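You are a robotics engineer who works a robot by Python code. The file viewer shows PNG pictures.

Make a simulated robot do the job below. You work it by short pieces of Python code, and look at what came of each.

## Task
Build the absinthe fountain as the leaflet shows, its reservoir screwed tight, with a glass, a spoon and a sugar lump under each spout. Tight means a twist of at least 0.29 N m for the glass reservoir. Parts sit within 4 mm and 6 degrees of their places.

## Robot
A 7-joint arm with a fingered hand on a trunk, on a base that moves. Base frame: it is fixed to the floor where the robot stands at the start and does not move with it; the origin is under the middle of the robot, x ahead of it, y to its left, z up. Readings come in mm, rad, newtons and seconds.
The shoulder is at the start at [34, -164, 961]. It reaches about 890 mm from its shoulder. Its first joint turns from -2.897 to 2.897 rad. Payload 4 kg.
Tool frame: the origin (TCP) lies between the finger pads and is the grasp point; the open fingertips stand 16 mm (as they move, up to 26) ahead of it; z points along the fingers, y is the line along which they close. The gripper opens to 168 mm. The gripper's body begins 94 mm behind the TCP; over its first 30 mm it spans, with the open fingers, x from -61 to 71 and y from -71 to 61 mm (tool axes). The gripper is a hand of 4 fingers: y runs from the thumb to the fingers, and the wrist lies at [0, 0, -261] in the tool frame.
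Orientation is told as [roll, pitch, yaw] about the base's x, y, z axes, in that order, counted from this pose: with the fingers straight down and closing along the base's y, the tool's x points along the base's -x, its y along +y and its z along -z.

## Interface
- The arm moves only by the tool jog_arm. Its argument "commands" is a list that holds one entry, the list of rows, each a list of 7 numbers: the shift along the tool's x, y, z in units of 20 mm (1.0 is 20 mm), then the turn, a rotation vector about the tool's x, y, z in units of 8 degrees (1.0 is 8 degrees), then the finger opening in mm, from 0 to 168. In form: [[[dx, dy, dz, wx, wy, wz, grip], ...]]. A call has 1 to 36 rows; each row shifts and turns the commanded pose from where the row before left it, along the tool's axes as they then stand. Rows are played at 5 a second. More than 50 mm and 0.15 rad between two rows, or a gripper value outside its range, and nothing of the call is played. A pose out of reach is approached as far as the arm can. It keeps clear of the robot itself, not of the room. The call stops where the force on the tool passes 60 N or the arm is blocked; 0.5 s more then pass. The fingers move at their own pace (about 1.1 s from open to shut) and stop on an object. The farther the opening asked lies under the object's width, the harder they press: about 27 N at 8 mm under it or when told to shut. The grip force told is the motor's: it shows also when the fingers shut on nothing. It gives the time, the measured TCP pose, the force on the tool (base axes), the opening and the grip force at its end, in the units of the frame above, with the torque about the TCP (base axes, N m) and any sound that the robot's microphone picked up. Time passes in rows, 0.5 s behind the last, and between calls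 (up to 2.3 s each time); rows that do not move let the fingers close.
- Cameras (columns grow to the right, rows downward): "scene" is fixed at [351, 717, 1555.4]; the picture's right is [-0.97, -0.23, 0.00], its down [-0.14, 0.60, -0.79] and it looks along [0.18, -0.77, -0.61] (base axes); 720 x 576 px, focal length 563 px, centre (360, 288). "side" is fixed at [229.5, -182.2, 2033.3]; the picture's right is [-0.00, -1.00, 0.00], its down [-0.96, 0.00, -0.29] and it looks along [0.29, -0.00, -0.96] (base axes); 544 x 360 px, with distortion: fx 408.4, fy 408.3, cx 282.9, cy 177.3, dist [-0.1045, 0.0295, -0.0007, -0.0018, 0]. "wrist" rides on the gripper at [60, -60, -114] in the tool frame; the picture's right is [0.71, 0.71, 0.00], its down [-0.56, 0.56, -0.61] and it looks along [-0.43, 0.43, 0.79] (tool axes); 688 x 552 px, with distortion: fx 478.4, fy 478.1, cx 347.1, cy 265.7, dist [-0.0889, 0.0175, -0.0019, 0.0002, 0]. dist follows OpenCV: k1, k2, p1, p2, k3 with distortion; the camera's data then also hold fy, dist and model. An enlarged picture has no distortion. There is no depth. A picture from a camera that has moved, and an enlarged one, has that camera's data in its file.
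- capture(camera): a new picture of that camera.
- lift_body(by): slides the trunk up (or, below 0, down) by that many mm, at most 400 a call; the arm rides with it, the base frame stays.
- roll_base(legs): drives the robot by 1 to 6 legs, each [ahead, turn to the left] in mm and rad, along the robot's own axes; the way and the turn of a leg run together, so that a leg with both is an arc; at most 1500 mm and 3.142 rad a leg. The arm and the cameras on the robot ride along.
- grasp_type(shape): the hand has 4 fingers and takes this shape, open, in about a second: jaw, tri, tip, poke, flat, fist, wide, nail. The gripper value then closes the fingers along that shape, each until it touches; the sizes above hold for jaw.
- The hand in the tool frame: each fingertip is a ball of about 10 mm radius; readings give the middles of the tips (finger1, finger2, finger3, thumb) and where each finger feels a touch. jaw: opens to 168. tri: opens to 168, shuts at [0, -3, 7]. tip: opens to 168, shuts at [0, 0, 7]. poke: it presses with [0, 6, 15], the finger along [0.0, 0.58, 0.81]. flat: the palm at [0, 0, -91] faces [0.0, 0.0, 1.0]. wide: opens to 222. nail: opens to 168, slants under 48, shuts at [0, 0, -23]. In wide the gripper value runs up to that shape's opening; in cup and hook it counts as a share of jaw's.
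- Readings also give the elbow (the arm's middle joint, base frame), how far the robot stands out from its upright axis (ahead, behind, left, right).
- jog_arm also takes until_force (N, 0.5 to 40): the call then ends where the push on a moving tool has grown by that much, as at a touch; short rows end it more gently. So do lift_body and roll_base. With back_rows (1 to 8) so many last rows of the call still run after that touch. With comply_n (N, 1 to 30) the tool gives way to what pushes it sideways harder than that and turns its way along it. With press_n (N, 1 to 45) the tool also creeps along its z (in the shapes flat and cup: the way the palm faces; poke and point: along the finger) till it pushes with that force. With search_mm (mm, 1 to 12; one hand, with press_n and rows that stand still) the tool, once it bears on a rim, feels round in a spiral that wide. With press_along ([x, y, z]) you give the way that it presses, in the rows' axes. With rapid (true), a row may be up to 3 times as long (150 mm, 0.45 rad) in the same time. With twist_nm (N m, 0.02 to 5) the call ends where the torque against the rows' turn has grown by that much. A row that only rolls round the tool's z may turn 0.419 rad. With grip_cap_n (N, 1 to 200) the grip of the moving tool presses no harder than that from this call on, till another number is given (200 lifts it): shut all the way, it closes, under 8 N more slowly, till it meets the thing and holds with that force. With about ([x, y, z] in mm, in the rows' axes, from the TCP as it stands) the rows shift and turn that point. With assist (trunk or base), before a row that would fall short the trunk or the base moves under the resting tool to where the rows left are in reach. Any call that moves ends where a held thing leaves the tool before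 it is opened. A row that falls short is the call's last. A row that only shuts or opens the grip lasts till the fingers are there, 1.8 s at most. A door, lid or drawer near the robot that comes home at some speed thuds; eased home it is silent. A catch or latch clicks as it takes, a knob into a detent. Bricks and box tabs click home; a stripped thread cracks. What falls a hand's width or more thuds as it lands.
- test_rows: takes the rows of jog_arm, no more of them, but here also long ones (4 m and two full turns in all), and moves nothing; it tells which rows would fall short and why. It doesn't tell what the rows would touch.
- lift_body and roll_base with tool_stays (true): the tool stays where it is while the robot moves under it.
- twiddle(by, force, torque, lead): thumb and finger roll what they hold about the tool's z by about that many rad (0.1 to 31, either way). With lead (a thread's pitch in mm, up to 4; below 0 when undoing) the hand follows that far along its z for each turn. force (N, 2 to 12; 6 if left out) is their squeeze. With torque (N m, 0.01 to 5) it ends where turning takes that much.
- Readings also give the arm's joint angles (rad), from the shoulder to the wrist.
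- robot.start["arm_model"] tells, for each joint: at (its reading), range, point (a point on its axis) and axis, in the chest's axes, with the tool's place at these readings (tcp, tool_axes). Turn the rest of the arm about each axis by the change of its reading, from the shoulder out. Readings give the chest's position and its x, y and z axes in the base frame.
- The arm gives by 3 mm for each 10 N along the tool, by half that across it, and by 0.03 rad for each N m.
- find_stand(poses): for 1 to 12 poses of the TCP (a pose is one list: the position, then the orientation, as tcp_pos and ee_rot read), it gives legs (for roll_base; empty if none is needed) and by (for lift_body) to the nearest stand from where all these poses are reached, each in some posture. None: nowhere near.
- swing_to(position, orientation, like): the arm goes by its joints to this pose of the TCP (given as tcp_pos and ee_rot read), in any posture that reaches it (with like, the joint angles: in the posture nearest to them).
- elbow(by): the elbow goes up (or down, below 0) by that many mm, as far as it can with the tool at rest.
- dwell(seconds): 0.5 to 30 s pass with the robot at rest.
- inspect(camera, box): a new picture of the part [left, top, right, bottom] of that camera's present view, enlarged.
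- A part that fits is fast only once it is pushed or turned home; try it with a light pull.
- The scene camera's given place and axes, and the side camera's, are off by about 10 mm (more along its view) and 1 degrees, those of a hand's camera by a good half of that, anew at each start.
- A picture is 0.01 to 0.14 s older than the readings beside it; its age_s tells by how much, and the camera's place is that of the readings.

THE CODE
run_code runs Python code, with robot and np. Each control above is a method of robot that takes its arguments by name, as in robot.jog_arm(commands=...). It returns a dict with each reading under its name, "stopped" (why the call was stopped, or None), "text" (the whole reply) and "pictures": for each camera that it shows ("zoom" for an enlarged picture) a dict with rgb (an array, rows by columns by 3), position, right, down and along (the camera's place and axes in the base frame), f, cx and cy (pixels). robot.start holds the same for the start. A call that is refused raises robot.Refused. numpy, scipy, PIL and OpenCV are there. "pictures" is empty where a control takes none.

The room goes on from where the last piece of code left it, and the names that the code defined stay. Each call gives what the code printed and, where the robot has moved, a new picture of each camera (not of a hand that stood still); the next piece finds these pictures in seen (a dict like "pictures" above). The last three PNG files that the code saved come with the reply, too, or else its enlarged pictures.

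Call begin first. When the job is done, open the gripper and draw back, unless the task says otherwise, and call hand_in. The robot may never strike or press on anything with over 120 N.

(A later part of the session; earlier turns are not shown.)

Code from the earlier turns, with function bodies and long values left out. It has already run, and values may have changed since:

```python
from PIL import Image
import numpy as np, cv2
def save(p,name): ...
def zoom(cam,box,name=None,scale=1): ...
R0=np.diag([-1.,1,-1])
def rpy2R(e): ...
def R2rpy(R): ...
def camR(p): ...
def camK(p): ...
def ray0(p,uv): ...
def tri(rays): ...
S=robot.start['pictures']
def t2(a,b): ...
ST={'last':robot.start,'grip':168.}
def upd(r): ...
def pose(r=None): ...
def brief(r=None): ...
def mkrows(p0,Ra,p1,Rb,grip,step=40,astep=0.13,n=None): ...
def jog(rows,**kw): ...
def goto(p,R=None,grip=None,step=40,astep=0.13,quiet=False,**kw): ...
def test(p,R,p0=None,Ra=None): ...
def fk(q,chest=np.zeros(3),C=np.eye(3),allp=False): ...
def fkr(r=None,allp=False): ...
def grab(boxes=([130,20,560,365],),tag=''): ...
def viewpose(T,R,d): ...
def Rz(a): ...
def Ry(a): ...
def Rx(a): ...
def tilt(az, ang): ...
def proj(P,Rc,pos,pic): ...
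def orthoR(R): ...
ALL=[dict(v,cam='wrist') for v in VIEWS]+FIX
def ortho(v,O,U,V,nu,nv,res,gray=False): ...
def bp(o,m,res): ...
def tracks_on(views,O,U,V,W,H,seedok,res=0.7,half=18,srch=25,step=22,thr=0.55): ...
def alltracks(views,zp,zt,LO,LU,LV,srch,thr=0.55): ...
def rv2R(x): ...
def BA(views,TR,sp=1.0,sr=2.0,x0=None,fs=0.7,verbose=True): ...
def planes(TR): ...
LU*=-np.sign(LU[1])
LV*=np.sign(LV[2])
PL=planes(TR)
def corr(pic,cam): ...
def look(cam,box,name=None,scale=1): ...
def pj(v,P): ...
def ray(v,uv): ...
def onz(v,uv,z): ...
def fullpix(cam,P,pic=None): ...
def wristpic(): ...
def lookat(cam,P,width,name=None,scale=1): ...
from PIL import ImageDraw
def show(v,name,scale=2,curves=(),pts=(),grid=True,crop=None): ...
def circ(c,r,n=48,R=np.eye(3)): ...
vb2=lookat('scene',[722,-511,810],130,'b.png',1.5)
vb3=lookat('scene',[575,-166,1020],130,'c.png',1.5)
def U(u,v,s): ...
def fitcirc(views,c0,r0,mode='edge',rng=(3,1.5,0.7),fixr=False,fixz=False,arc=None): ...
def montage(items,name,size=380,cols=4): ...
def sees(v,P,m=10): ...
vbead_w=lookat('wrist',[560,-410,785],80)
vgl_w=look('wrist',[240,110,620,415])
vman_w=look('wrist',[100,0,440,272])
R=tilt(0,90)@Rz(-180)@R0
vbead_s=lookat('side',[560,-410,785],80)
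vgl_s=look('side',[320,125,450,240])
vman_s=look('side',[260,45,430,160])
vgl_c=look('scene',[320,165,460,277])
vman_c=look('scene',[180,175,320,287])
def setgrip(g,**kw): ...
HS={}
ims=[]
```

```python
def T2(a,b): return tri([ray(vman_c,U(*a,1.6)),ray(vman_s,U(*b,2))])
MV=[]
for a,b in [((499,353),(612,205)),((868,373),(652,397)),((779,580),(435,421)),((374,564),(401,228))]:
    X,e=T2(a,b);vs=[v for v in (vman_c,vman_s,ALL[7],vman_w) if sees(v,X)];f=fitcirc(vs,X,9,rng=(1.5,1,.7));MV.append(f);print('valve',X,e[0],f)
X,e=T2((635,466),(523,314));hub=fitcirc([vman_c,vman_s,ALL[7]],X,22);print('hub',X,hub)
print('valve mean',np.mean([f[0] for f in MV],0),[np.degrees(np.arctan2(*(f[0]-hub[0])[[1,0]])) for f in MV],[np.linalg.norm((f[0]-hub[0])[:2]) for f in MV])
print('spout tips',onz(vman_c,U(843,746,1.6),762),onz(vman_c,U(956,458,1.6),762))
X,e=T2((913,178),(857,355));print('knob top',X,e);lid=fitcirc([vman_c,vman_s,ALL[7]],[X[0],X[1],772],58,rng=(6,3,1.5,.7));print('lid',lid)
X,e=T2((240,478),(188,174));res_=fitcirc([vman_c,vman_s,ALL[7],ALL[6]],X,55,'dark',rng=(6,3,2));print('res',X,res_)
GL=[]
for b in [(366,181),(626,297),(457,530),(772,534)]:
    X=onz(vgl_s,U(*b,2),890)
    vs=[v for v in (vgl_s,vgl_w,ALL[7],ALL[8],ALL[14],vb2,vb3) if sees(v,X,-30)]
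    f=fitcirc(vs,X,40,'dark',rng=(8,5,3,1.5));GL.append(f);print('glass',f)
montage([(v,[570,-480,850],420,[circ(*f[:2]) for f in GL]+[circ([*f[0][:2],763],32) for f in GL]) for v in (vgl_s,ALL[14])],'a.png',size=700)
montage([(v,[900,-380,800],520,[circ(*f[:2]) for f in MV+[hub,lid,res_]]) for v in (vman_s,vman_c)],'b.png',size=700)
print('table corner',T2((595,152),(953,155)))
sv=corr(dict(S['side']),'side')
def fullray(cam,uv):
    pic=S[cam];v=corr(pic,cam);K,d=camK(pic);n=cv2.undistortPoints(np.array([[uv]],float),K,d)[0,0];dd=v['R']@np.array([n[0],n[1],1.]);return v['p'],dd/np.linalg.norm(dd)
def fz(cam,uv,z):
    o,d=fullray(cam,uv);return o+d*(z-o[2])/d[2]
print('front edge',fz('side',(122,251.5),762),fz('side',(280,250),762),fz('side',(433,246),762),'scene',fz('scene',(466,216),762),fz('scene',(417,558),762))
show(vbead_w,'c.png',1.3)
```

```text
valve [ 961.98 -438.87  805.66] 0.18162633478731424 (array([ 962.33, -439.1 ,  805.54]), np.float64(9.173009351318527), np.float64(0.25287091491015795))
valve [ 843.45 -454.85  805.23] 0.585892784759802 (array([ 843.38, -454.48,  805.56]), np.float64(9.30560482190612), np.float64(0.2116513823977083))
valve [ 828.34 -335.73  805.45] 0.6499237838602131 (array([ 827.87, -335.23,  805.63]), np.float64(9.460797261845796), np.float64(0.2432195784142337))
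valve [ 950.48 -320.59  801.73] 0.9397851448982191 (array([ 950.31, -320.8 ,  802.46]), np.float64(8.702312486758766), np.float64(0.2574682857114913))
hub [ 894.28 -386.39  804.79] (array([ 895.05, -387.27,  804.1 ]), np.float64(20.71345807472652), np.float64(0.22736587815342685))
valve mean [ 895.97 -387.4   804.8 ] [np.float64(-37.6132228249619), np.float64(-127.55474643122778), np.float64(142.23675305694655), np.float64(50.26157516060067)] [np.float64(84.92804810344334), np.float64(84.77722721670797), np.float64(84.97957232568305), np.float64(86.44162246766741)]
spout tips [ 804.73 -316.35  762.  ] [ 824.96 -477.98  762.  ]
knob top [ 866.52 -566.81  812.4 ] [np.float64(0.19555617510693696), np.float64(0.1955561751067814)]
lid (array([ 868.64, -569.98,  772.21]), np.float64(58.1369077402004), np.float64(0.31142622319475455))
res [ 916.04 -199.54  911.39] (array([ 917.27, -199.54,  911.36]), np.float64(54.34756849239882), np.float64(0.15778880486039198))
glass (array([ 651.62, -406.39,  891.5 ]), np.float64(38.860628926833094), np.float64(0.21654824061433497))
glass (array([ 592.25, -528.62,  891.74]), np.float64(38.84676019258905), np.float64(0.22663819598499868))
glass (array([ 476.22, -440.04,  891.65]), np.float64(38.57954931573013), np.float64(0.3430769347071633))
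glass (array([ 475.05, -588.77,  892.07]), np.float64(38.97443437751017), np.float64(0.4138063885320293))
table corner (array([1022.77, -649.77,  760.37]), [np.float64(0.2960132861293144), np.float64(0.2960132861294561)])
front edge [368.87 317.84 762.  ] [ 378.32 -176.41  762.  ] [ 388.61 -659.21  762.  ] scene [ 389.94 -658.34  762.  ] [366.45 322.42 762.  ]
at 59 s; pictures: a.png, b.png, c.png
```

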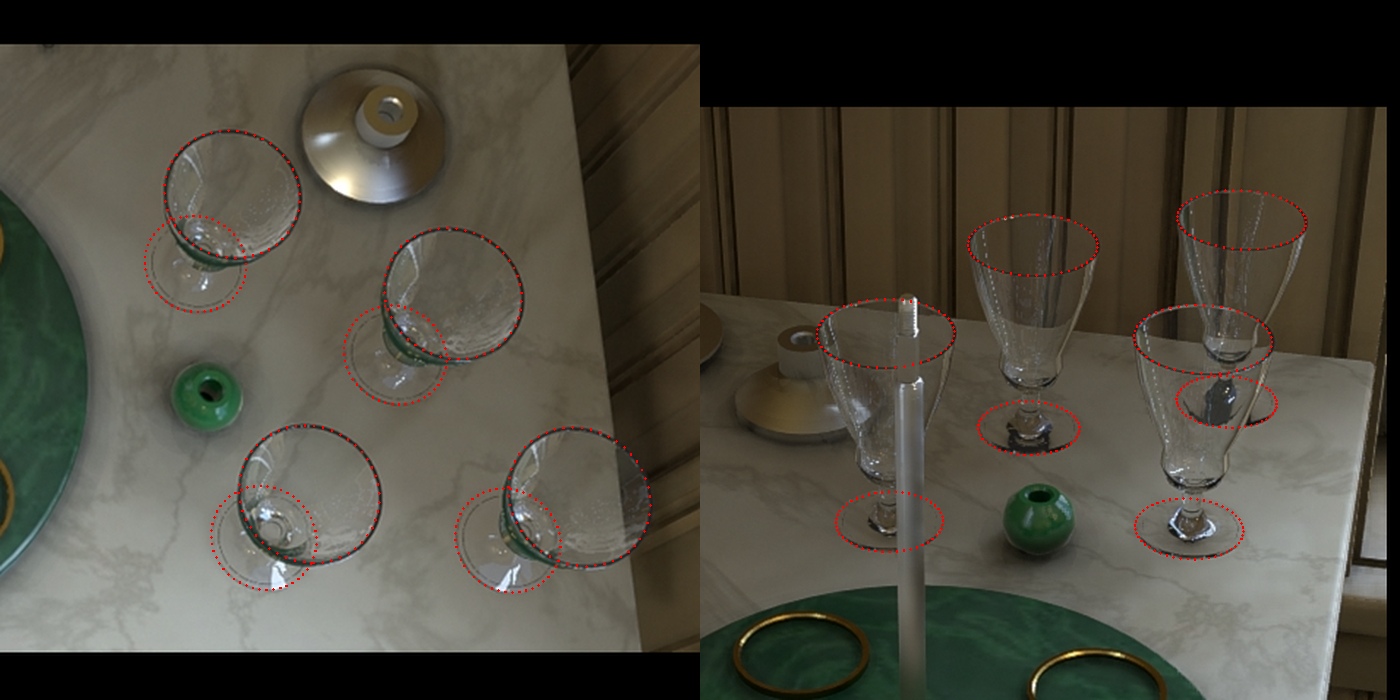

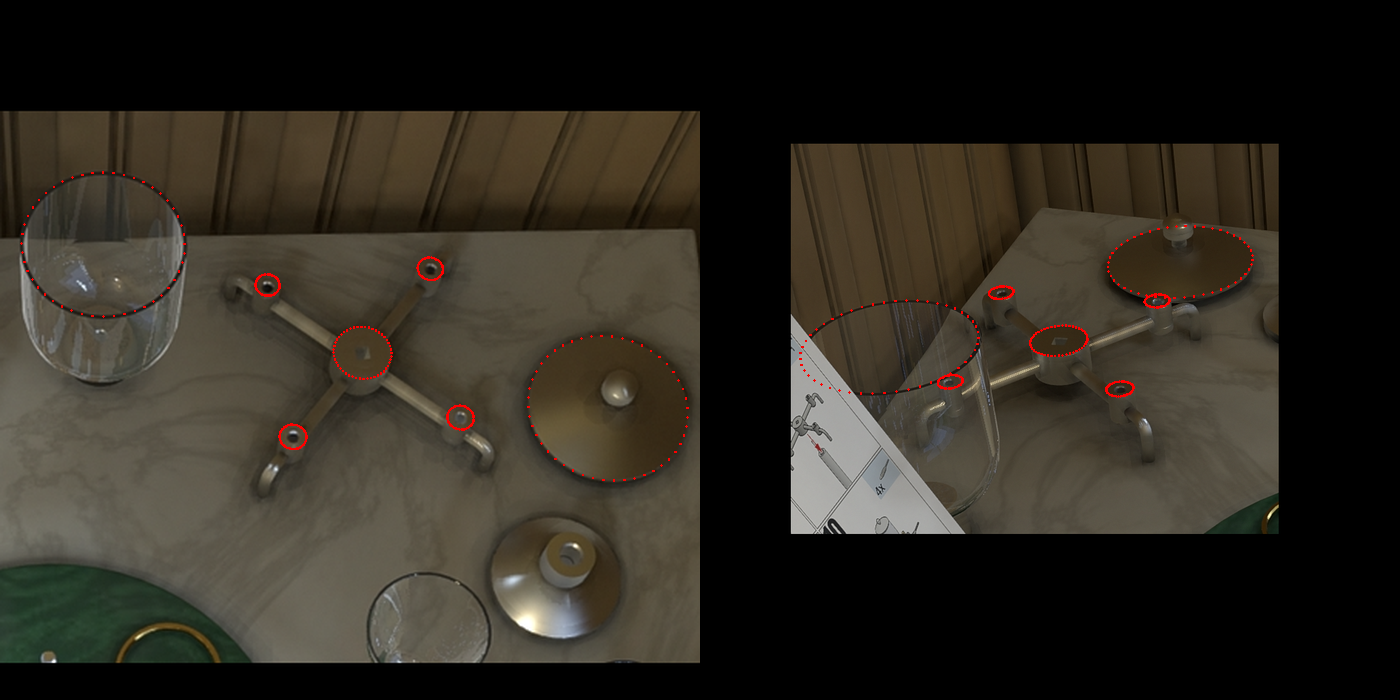

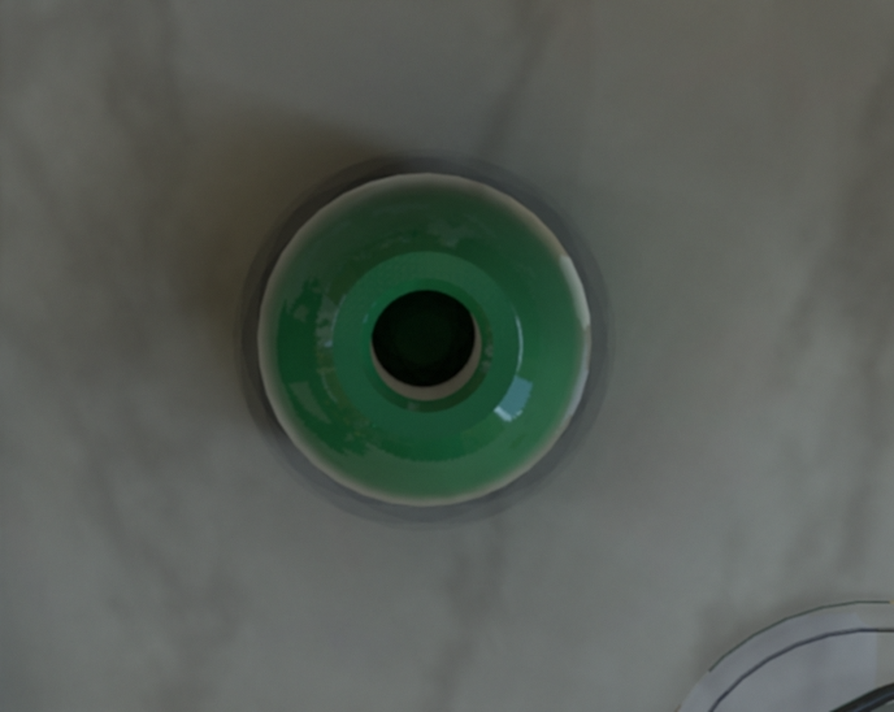

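```python
def gridimg(v,O,Uv,Vv,ur,vr,res,stepg=20):
    O=np.array(O,float);Uv=np.array(Uv,float);Vv=np.array(Vv,float)
    su=np.sign(ur[1]-ur[0]);sv_=np.sign(vr[1]-vr[0])
    o,m,_=ortho(v,O+Uv*ur[0]+Vv*vr[0],Uv*su,Vv*sv_,int(abs(ur[1]-ur[0])/res),int(abs(vr[1]-vr[0])/res),res)
    im=Image.fromarray(o);d=ImageDraw.Draw(im,'RGBA')
    for a in range(int(np.ceil(min(ur)/stepg))*stepg,int(max(ur))+1,stepg):
        x=abs(a-ur[0])/res;d.line([x,0,x,im.height],fill=(255,255,0,70));d.text((x+2,2),str(a),fill=(255,255,0))
    for a in range(int(np.ceil(min(vr)/stepg))*stepg,int(max(vr))+1,stepg):
        y=abs(a-vr[0])/res;d.line([0,y,im.width,y],fill=(255,255,0,70));d.text((2,y+2),str(a),fill=(255,255,0))
    return im
p,R=pose()
vfull=lookat('scene',p-R[:,2]*130,520)
ims=[gridimg(HS[k][0],p,R[:,2],R[:,0],(40,-200),(140,-140),0.4) for k in [('tip',30,'v'),('jaw',30,'v')]]
Image.fromarray(np.hstack([np.array(i) for i in ims])).save('a.png')
ims=[gridimg(HS[k][1],p,R[:,1],R[:,2],(-110,110),(40,-200),0.4) for k in [('tip',30,'v'),('nail',30,'v')]]
Image.fromarray(np.hstack([np.array(i) for i in ims])).save('b.png')
gridimg(vfull,p,R[:,2],R[:,0],(40,-400),(160,-160),0.4).save('c.png')
print(R, R.T@(vfull['p']-p), R.T@(HS['tip',30,'v'][1]['p']-p))
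```

```text
[[ 0.26 -0.19  0.95]
 [-0.46 -0.89 -0.05]
 [ 0.85 -0.42 -0.32]] [ -34.13 -788.93 -311.37] [ 756.57 -160.34 -520.22]
at 59 s; pictures: a.png, b.png, c.png
```

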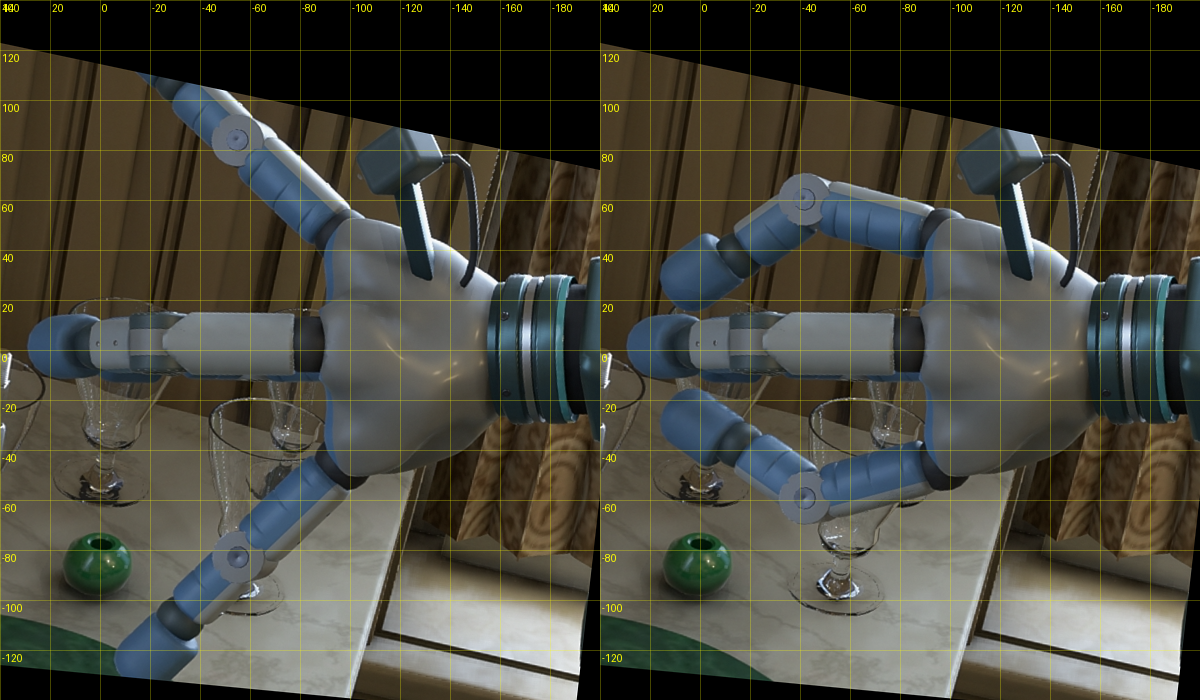

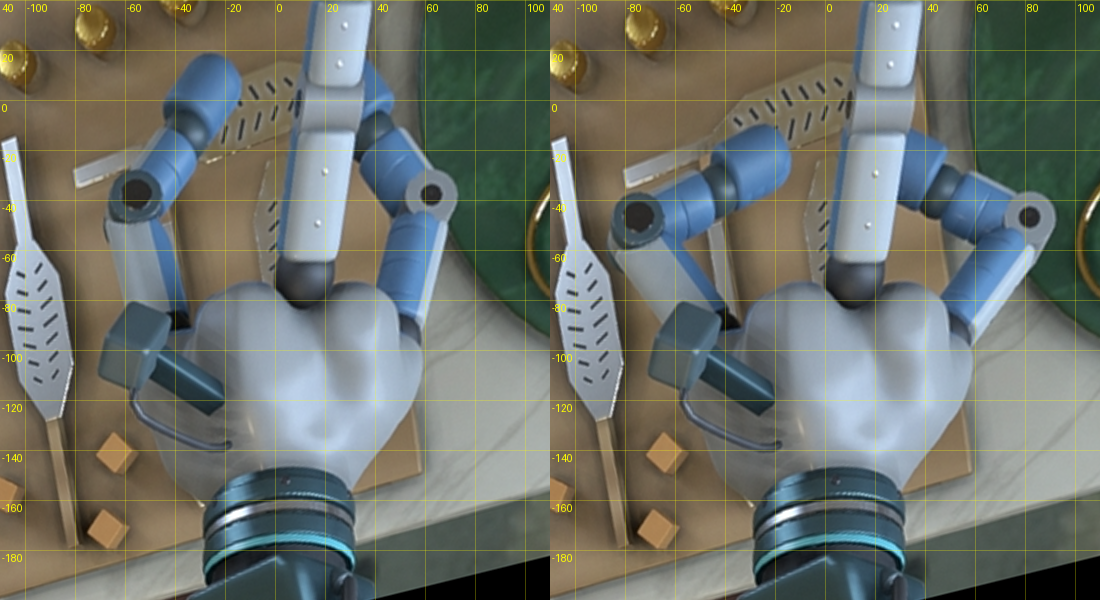

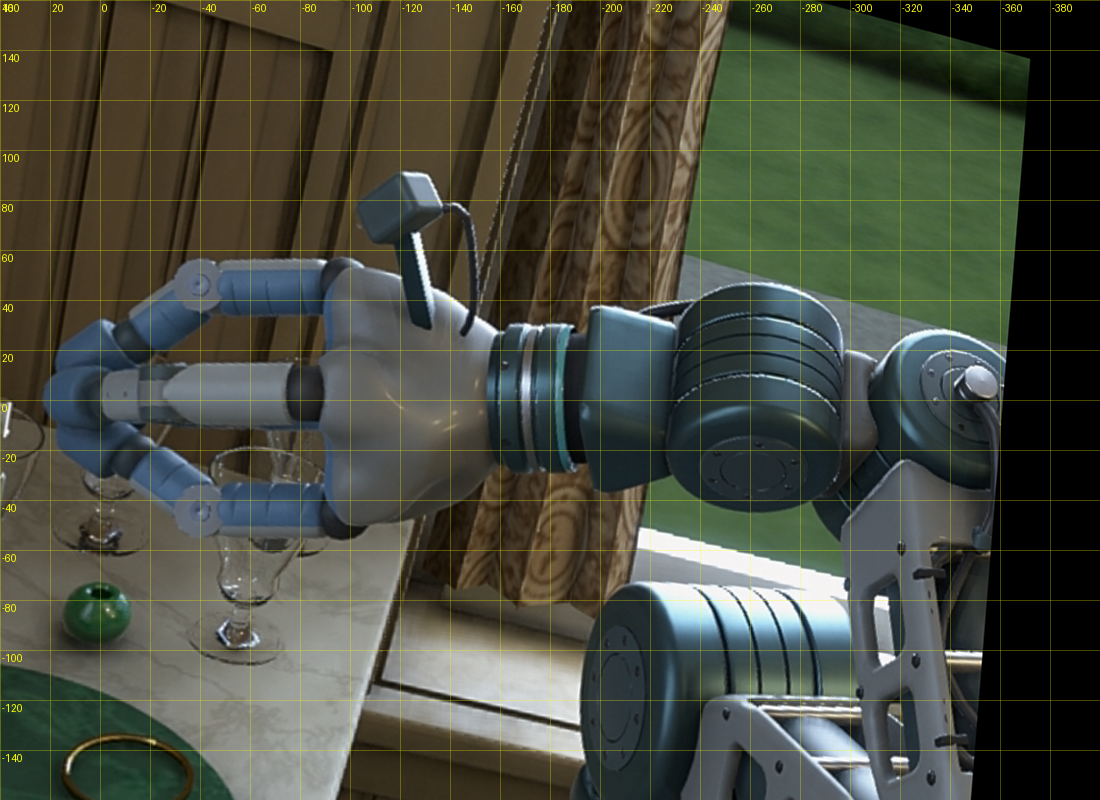

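```python
def ok(p,R,p0=None,Ra=None):
    t=test(p,R,p0,Ra); 
    if not t.startswith('every'): print('TEST:',t.split('\n')[0]); return False
    return True
def go(p,R=None,**kw):
    if R is None: R=pose()[1]
    if not ok(p,R): raise RuntimeError('not in reach')
    return goto(p,R,**kw)
setgrip(168)
R=tilt(0,55)@Rz(-225)@R0
go([560,0,1190],R); print(ST['last']['joint angles'],ST['last']['elbow'])
R=tilt(0,75)@Rz(-225)@R0
T=np.array([815,10,845.]);p=viewpose(T,R,430);print(p)
p[2]=max(p[2],1120)
if ok(p,R): goto(p,R)
print(ST['last']['joint angles'],ST['last']['elbow'])
vl1=lookat('wrist',T,200,'a.png',1.6)
```

```text
t 61.3 p [ 560.    -0.6 1190.1] rpy(deg) [-44.92  35.07 119.81] F [0.2, 0.4, -0.1] M [-0.02, -0.06, -0.01] w 167.4 gf 0.0 stop: None
[-0.368, 1.203, -0.602, 2.072, -0.892, 0.684, 2.457] [136.4, 149.5, 1274.6]
[ 643.73   10.12 1076.46]
t 62.6 p [ 644.7    9.  1117.4] rpy(deg) [-69.96  43.09 104.05] F [0.4, 0.0, 1.3] M [0.01, 0.02, 0.01] w 167.4 gf 0.1 stop: None
[-0.538, 1.115, -0.332, 2.466, -0.572, -0.225, 2.054] [160.1, 114.5, 1300.3]
at 63 s; pictures: scene, wrist, side, a.png
```

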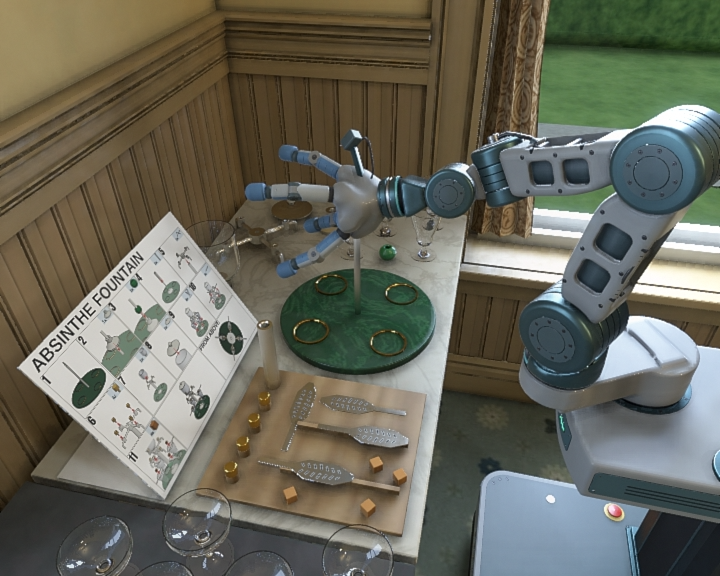

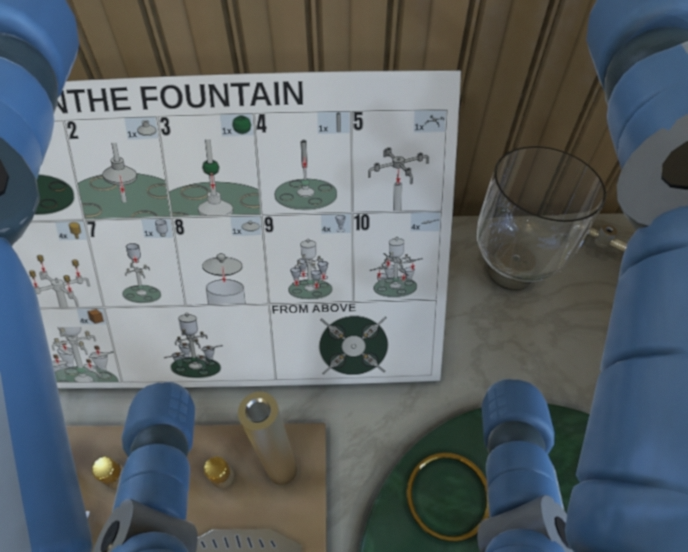

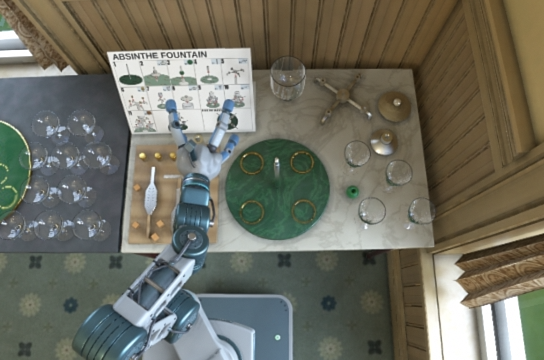

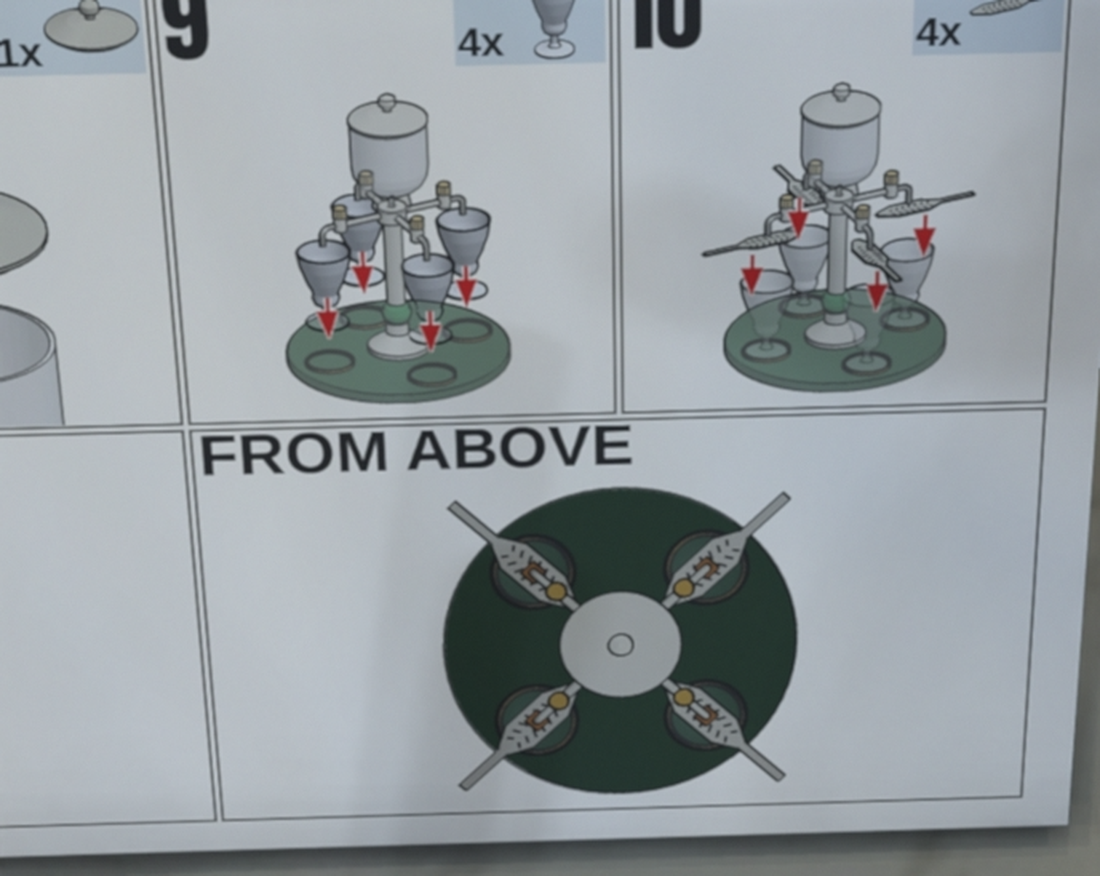

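```python
vl2=look('wrist',[298,302,410,392]);vl3=look('wrist',[135,295,250,387]);vl4=look('wrist',[35,298,150,390])
c,nl=PL['l']
def onplane(v,uv,c,n):
    o,d=ray(v,uv);return o+d*((c-o)@n)/(d@n)
Pc=onplane(vl1,U(620.5,644,1.6),c,nl);print(Pc)
o,m,_=ortho(vl2,Pc-LU*50+LV*50,LU,-LV,1000,1000,0.1);Image.fromarray(o).save('a.png')
show(vl3,'b.png',1.5);show(vl4,'c.png',1.5)
```

```text
[793.01  -1.86 807.26]
at 63 s; pictures: a.png, b.png, c.png
```

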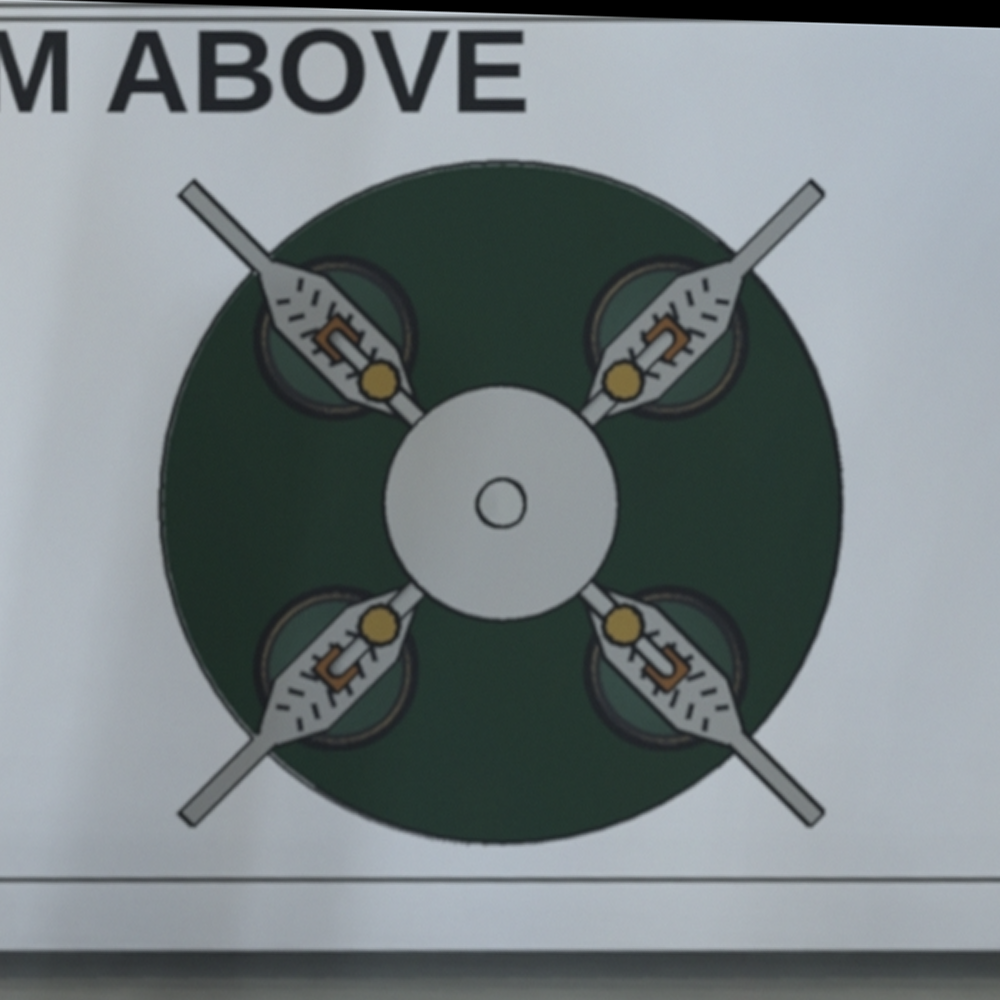

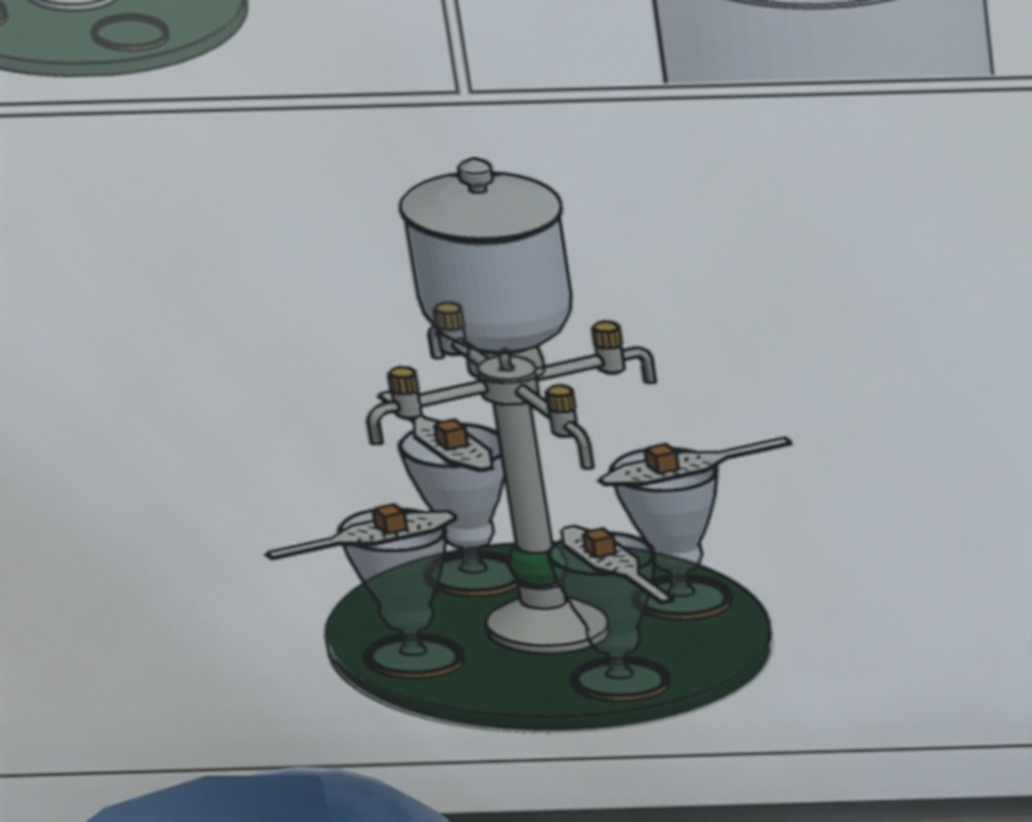

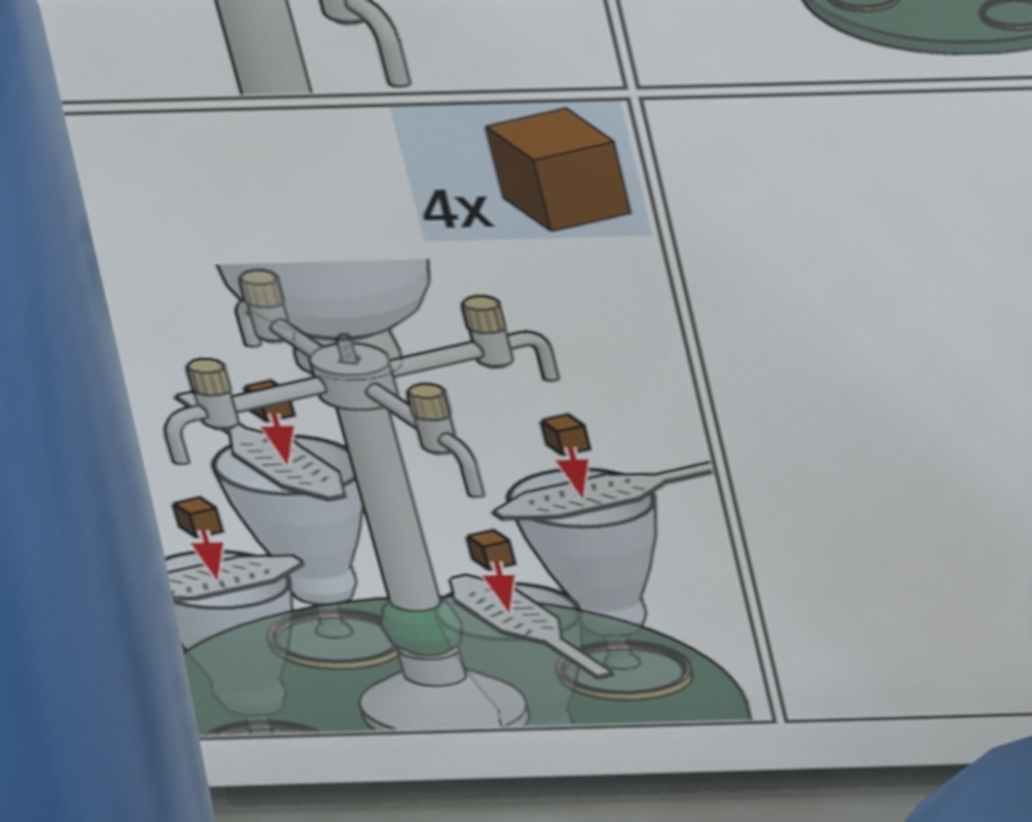

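```python
R=tilt(0,37)@Rz(-225)@R0
go([560,160,1120],R)
vk_w=lookat('wrist',[668,170,800],260);vs_w=look('wrist',[150,130,560,460])
vk_c=look('scene',[200,305,360,505]);vs_c=look('scene',[245,370,425,530])
show(vk_w,'a.png',1.6);show(vk_c,'b.png',1.6);show(vs_w,'c.png',1.6)
```

```text
t 64.2 p [ 558.8  162.1 1123.3] rpy(deg) [-27.9   25.38 128.8 ] F [-0.3, -1.0, 1.2] M [-0.02, 0.0, 0.04] w 167.4 gf 0.1 stop: None
at 64 s; pictures: scene, wrist, side, a.png, b.png, c.png
```

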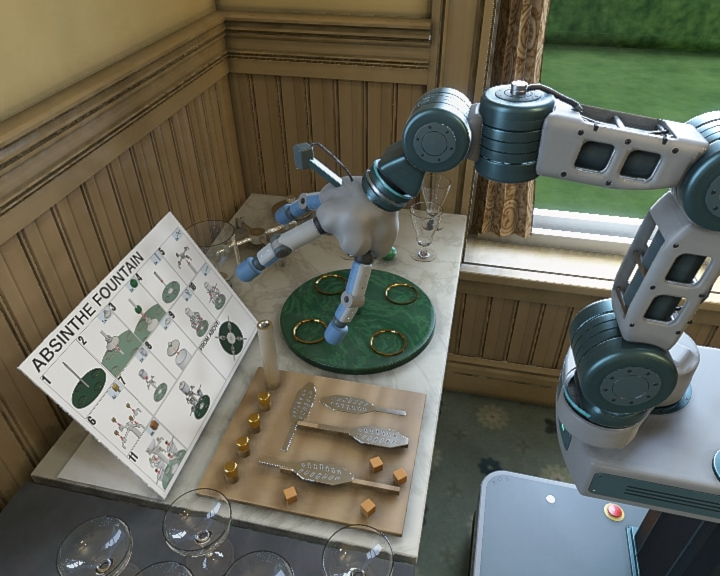

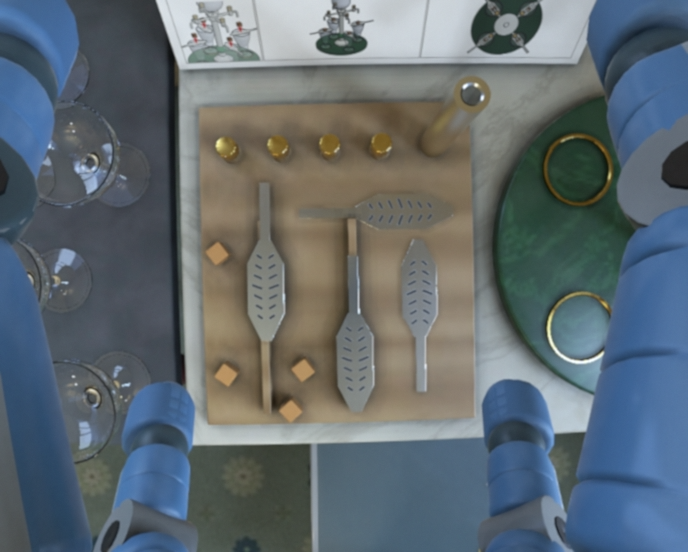

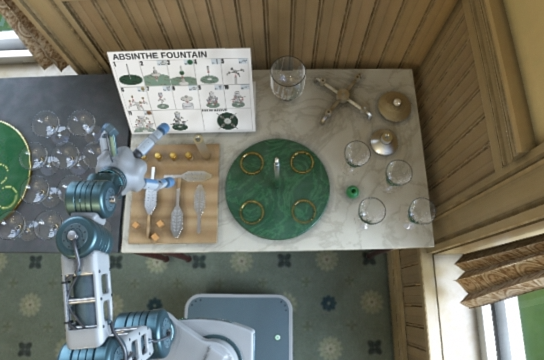

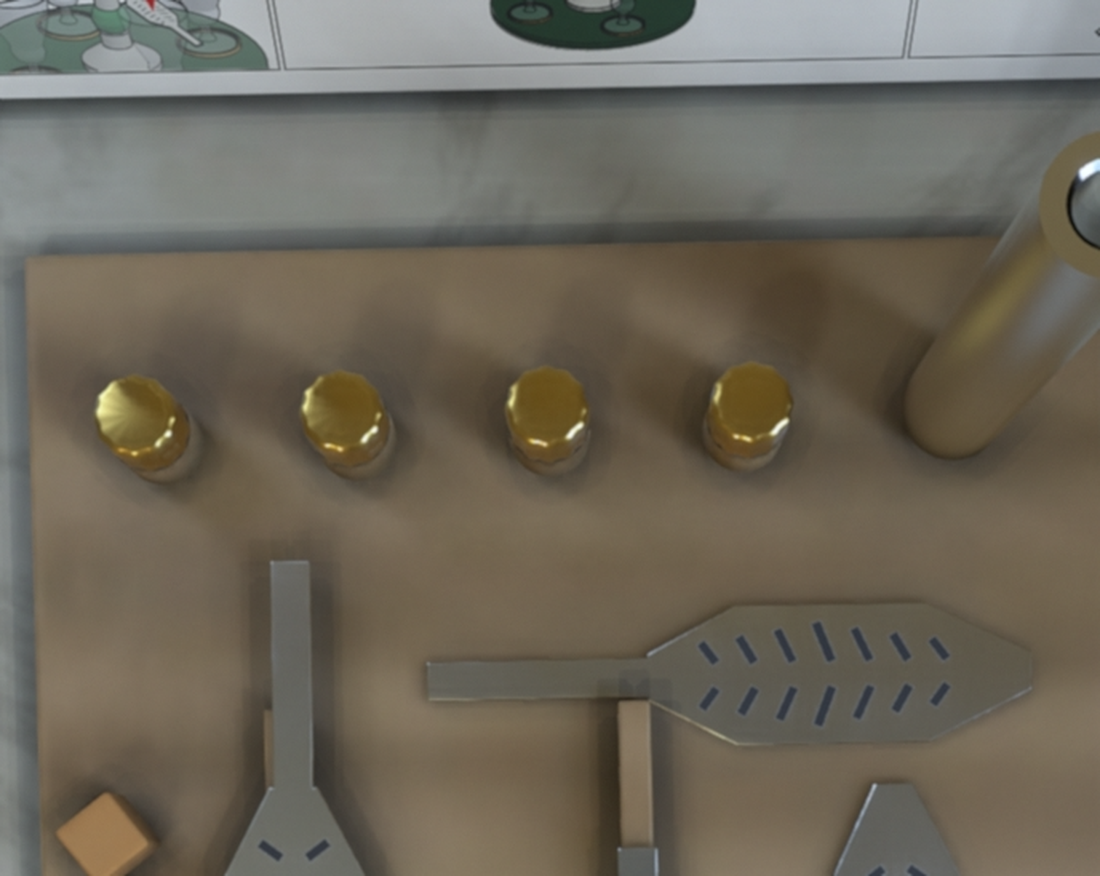

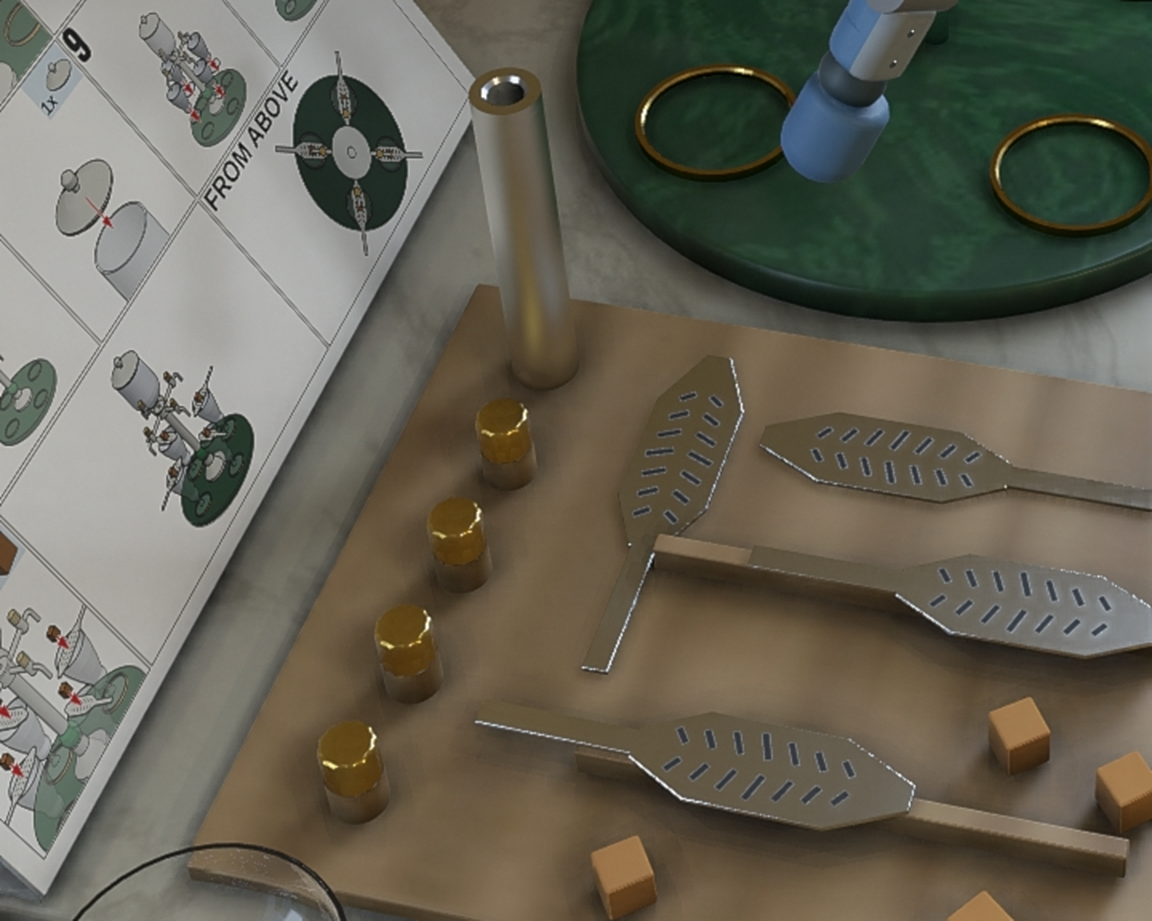

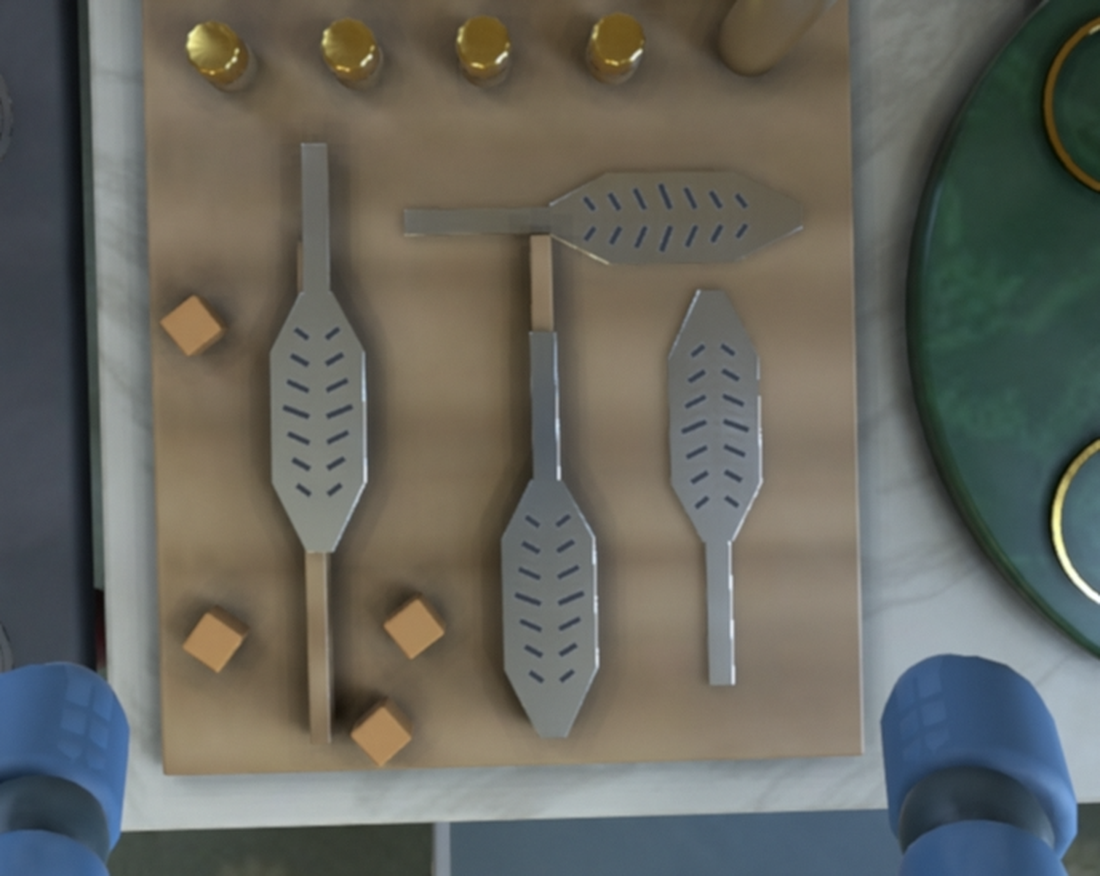

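```python
def T3(va,a,vb,b,s=1.6):
    X,e=tri([ray(va,U(*a,s)),ray(vb,U(*b,s))]);return X,round(e[0],2)
KEYS=[]
for a,b in [((137,417),(349,746)),((342,412),(404,629)),((547,407),(455,521)),((751,404),(502,421))]:
    X,e=T3(vk_w,a,vk_c,b);print('key',X,e);KEYS.append(X)
print('board corner',T3(vk_w,(26,257),vk_c,(188,868)), 'others',[onz(vs_w,U(*a,1.6),772) for a in [(164,774),(862,754)]])
print('A handle end',T3(vk_w,(428,681),vk_c,(595,669)),'A tip',T3(vk_w,(1032,671),vk_c,(721,356)))
print('D handle end',T3(vs_w,(314,144),vk_c,(481,712)),'D tip',T3(vs_w,(320,552),vk_c,(912,799)))
print('C handle end',T3(vs_w,(542,332),vk_c,(750,555)))
print('B tip',T3(vs_w,(710,290),vk_c,(763,436)))
print('rail2 end',T3(vs_w,(541,236),vk_c,(657,543)),'rail1 end',T3(vs_w,(321,741),vk_c,(1128,850)))
print('cube1',T3(vs_w,(191,325),vk_c,(619,857)),'cube2',T3(vs_w,(414,628),vk_c,(1019,718)))
X,e=tri([ray(ALL[4],(79,205)),ray(vk_c,U(505,91,1.6))]);tube=fitcirc([ALL[4],ALL[5],ALL[6],ALL[3],vk_c],X,14,rng=(2,1));print('tube',X,tube,fitcirc([ALL[4],ALL[5],ALL[6],ALL[3],vk_c],X,8,rng=(1,.7)))
X,e=tri([ray(vbead_w,U(425,345,1.3)),ray(vb3,U(840,746,1.5))]);print('bead top',X,e,fitcirc([vbead_w,vb3,vbead_s],X,11,rng=(1,.7)),fitcirc([vbead_w,vbead_s],X-[0,0,19],21,rng=(2,1),fixz=True))
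ROD=np.array([576.53,-166.68,0])
rt=np.array(vb3['p'])[:2]-ROD[:2];rt/=np.linalg.norm(rt);Uh=np.array([rt[1],-rt[0],0])*-1
gridimg(vb3,ROD,Uh,[0,0,1],(-30,30),(1070,980),0.1,10).save('a.png')
g=GL[1][0];rt=np.array(vb3['p'])[:2]-g[:2];rt/=np.linalg.norm(rt);Uh=np.array([rt[1],-rt[0],0])*-1
gridimg(vb3,[g[0],g[1],762],Uh,[0,0,1],(-60,60),(150,-30),0.2,10).save('b.png')
gridimg(vs_w,[0,0,773],[0,-1,0],[1,0,0],(-320,-10),(700,360),0.33,20).save('c.png')
```

```text
key [671.85 269.9  803.29] 0.3
key [673.08 220.6  803.04] 0.35
key [674.29 171.1  802.77] 0.44
key [675.17 121.73 802.86] 0.29
board corner (array([720.8 , 306.47, 768.81]), np.float64(0.95)) others [array([394.71, 298.48, 772.  ]), array([400.66,  22.68, 772.  ])]
A handle end (array([610.82, 202.41, 775.75]), np.float64(0.47)) A tip (array([613.05,  47.09, 776.24]), np.float64(0.55))
D handle end (array([639.66, 236.07, 786.64]), np.float64(0.26)) D tip (array([484.01, 234.36, 786.72]), np.float64(0.39))
C handle end (array([567.86, 149.45, 787.92]), np.float64(0.28))
B tip (array([584.07,  83.21, 775.59]), np.float64(0.51))
rail2 end (array([604.58, 149.62, 784.39]), np.float64(0.43)) rail1 end (array([409.97, 234.52, 783.43]), np.float64(1.07))
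cube1 (array([571.23, 281.73, 792.42]), np.float64(0.2)) cube2 (array([455.41, 198.02, 791.55]), np.float64(0.86))
tube [682.24  64.75 920.95] (array([682.03,  65.26, 921.58]), np.float64(13.406360968113438), np.float64(0.14275595406705235)) (array([682.2 ,  65.17, 921.68]), np.float64(8.590611652590068), np.float64(0.14095991550600862))
bead top [ 561.77 -406.42  795.89] [np.float64(0.4394075818855832), np.float64(0.4394075818854286)] (array([ 561.1 , -406.64,  795.5 ]), np.float64(11.741990585621593), np.float64(0.14525881222298523)) (array([ 562.13, -406.38,  776.89]), np.float64(21.94565229567641), np.float64(0.07468788254657815))
at 64 s; pictures: a.png, b.png, c.png
```

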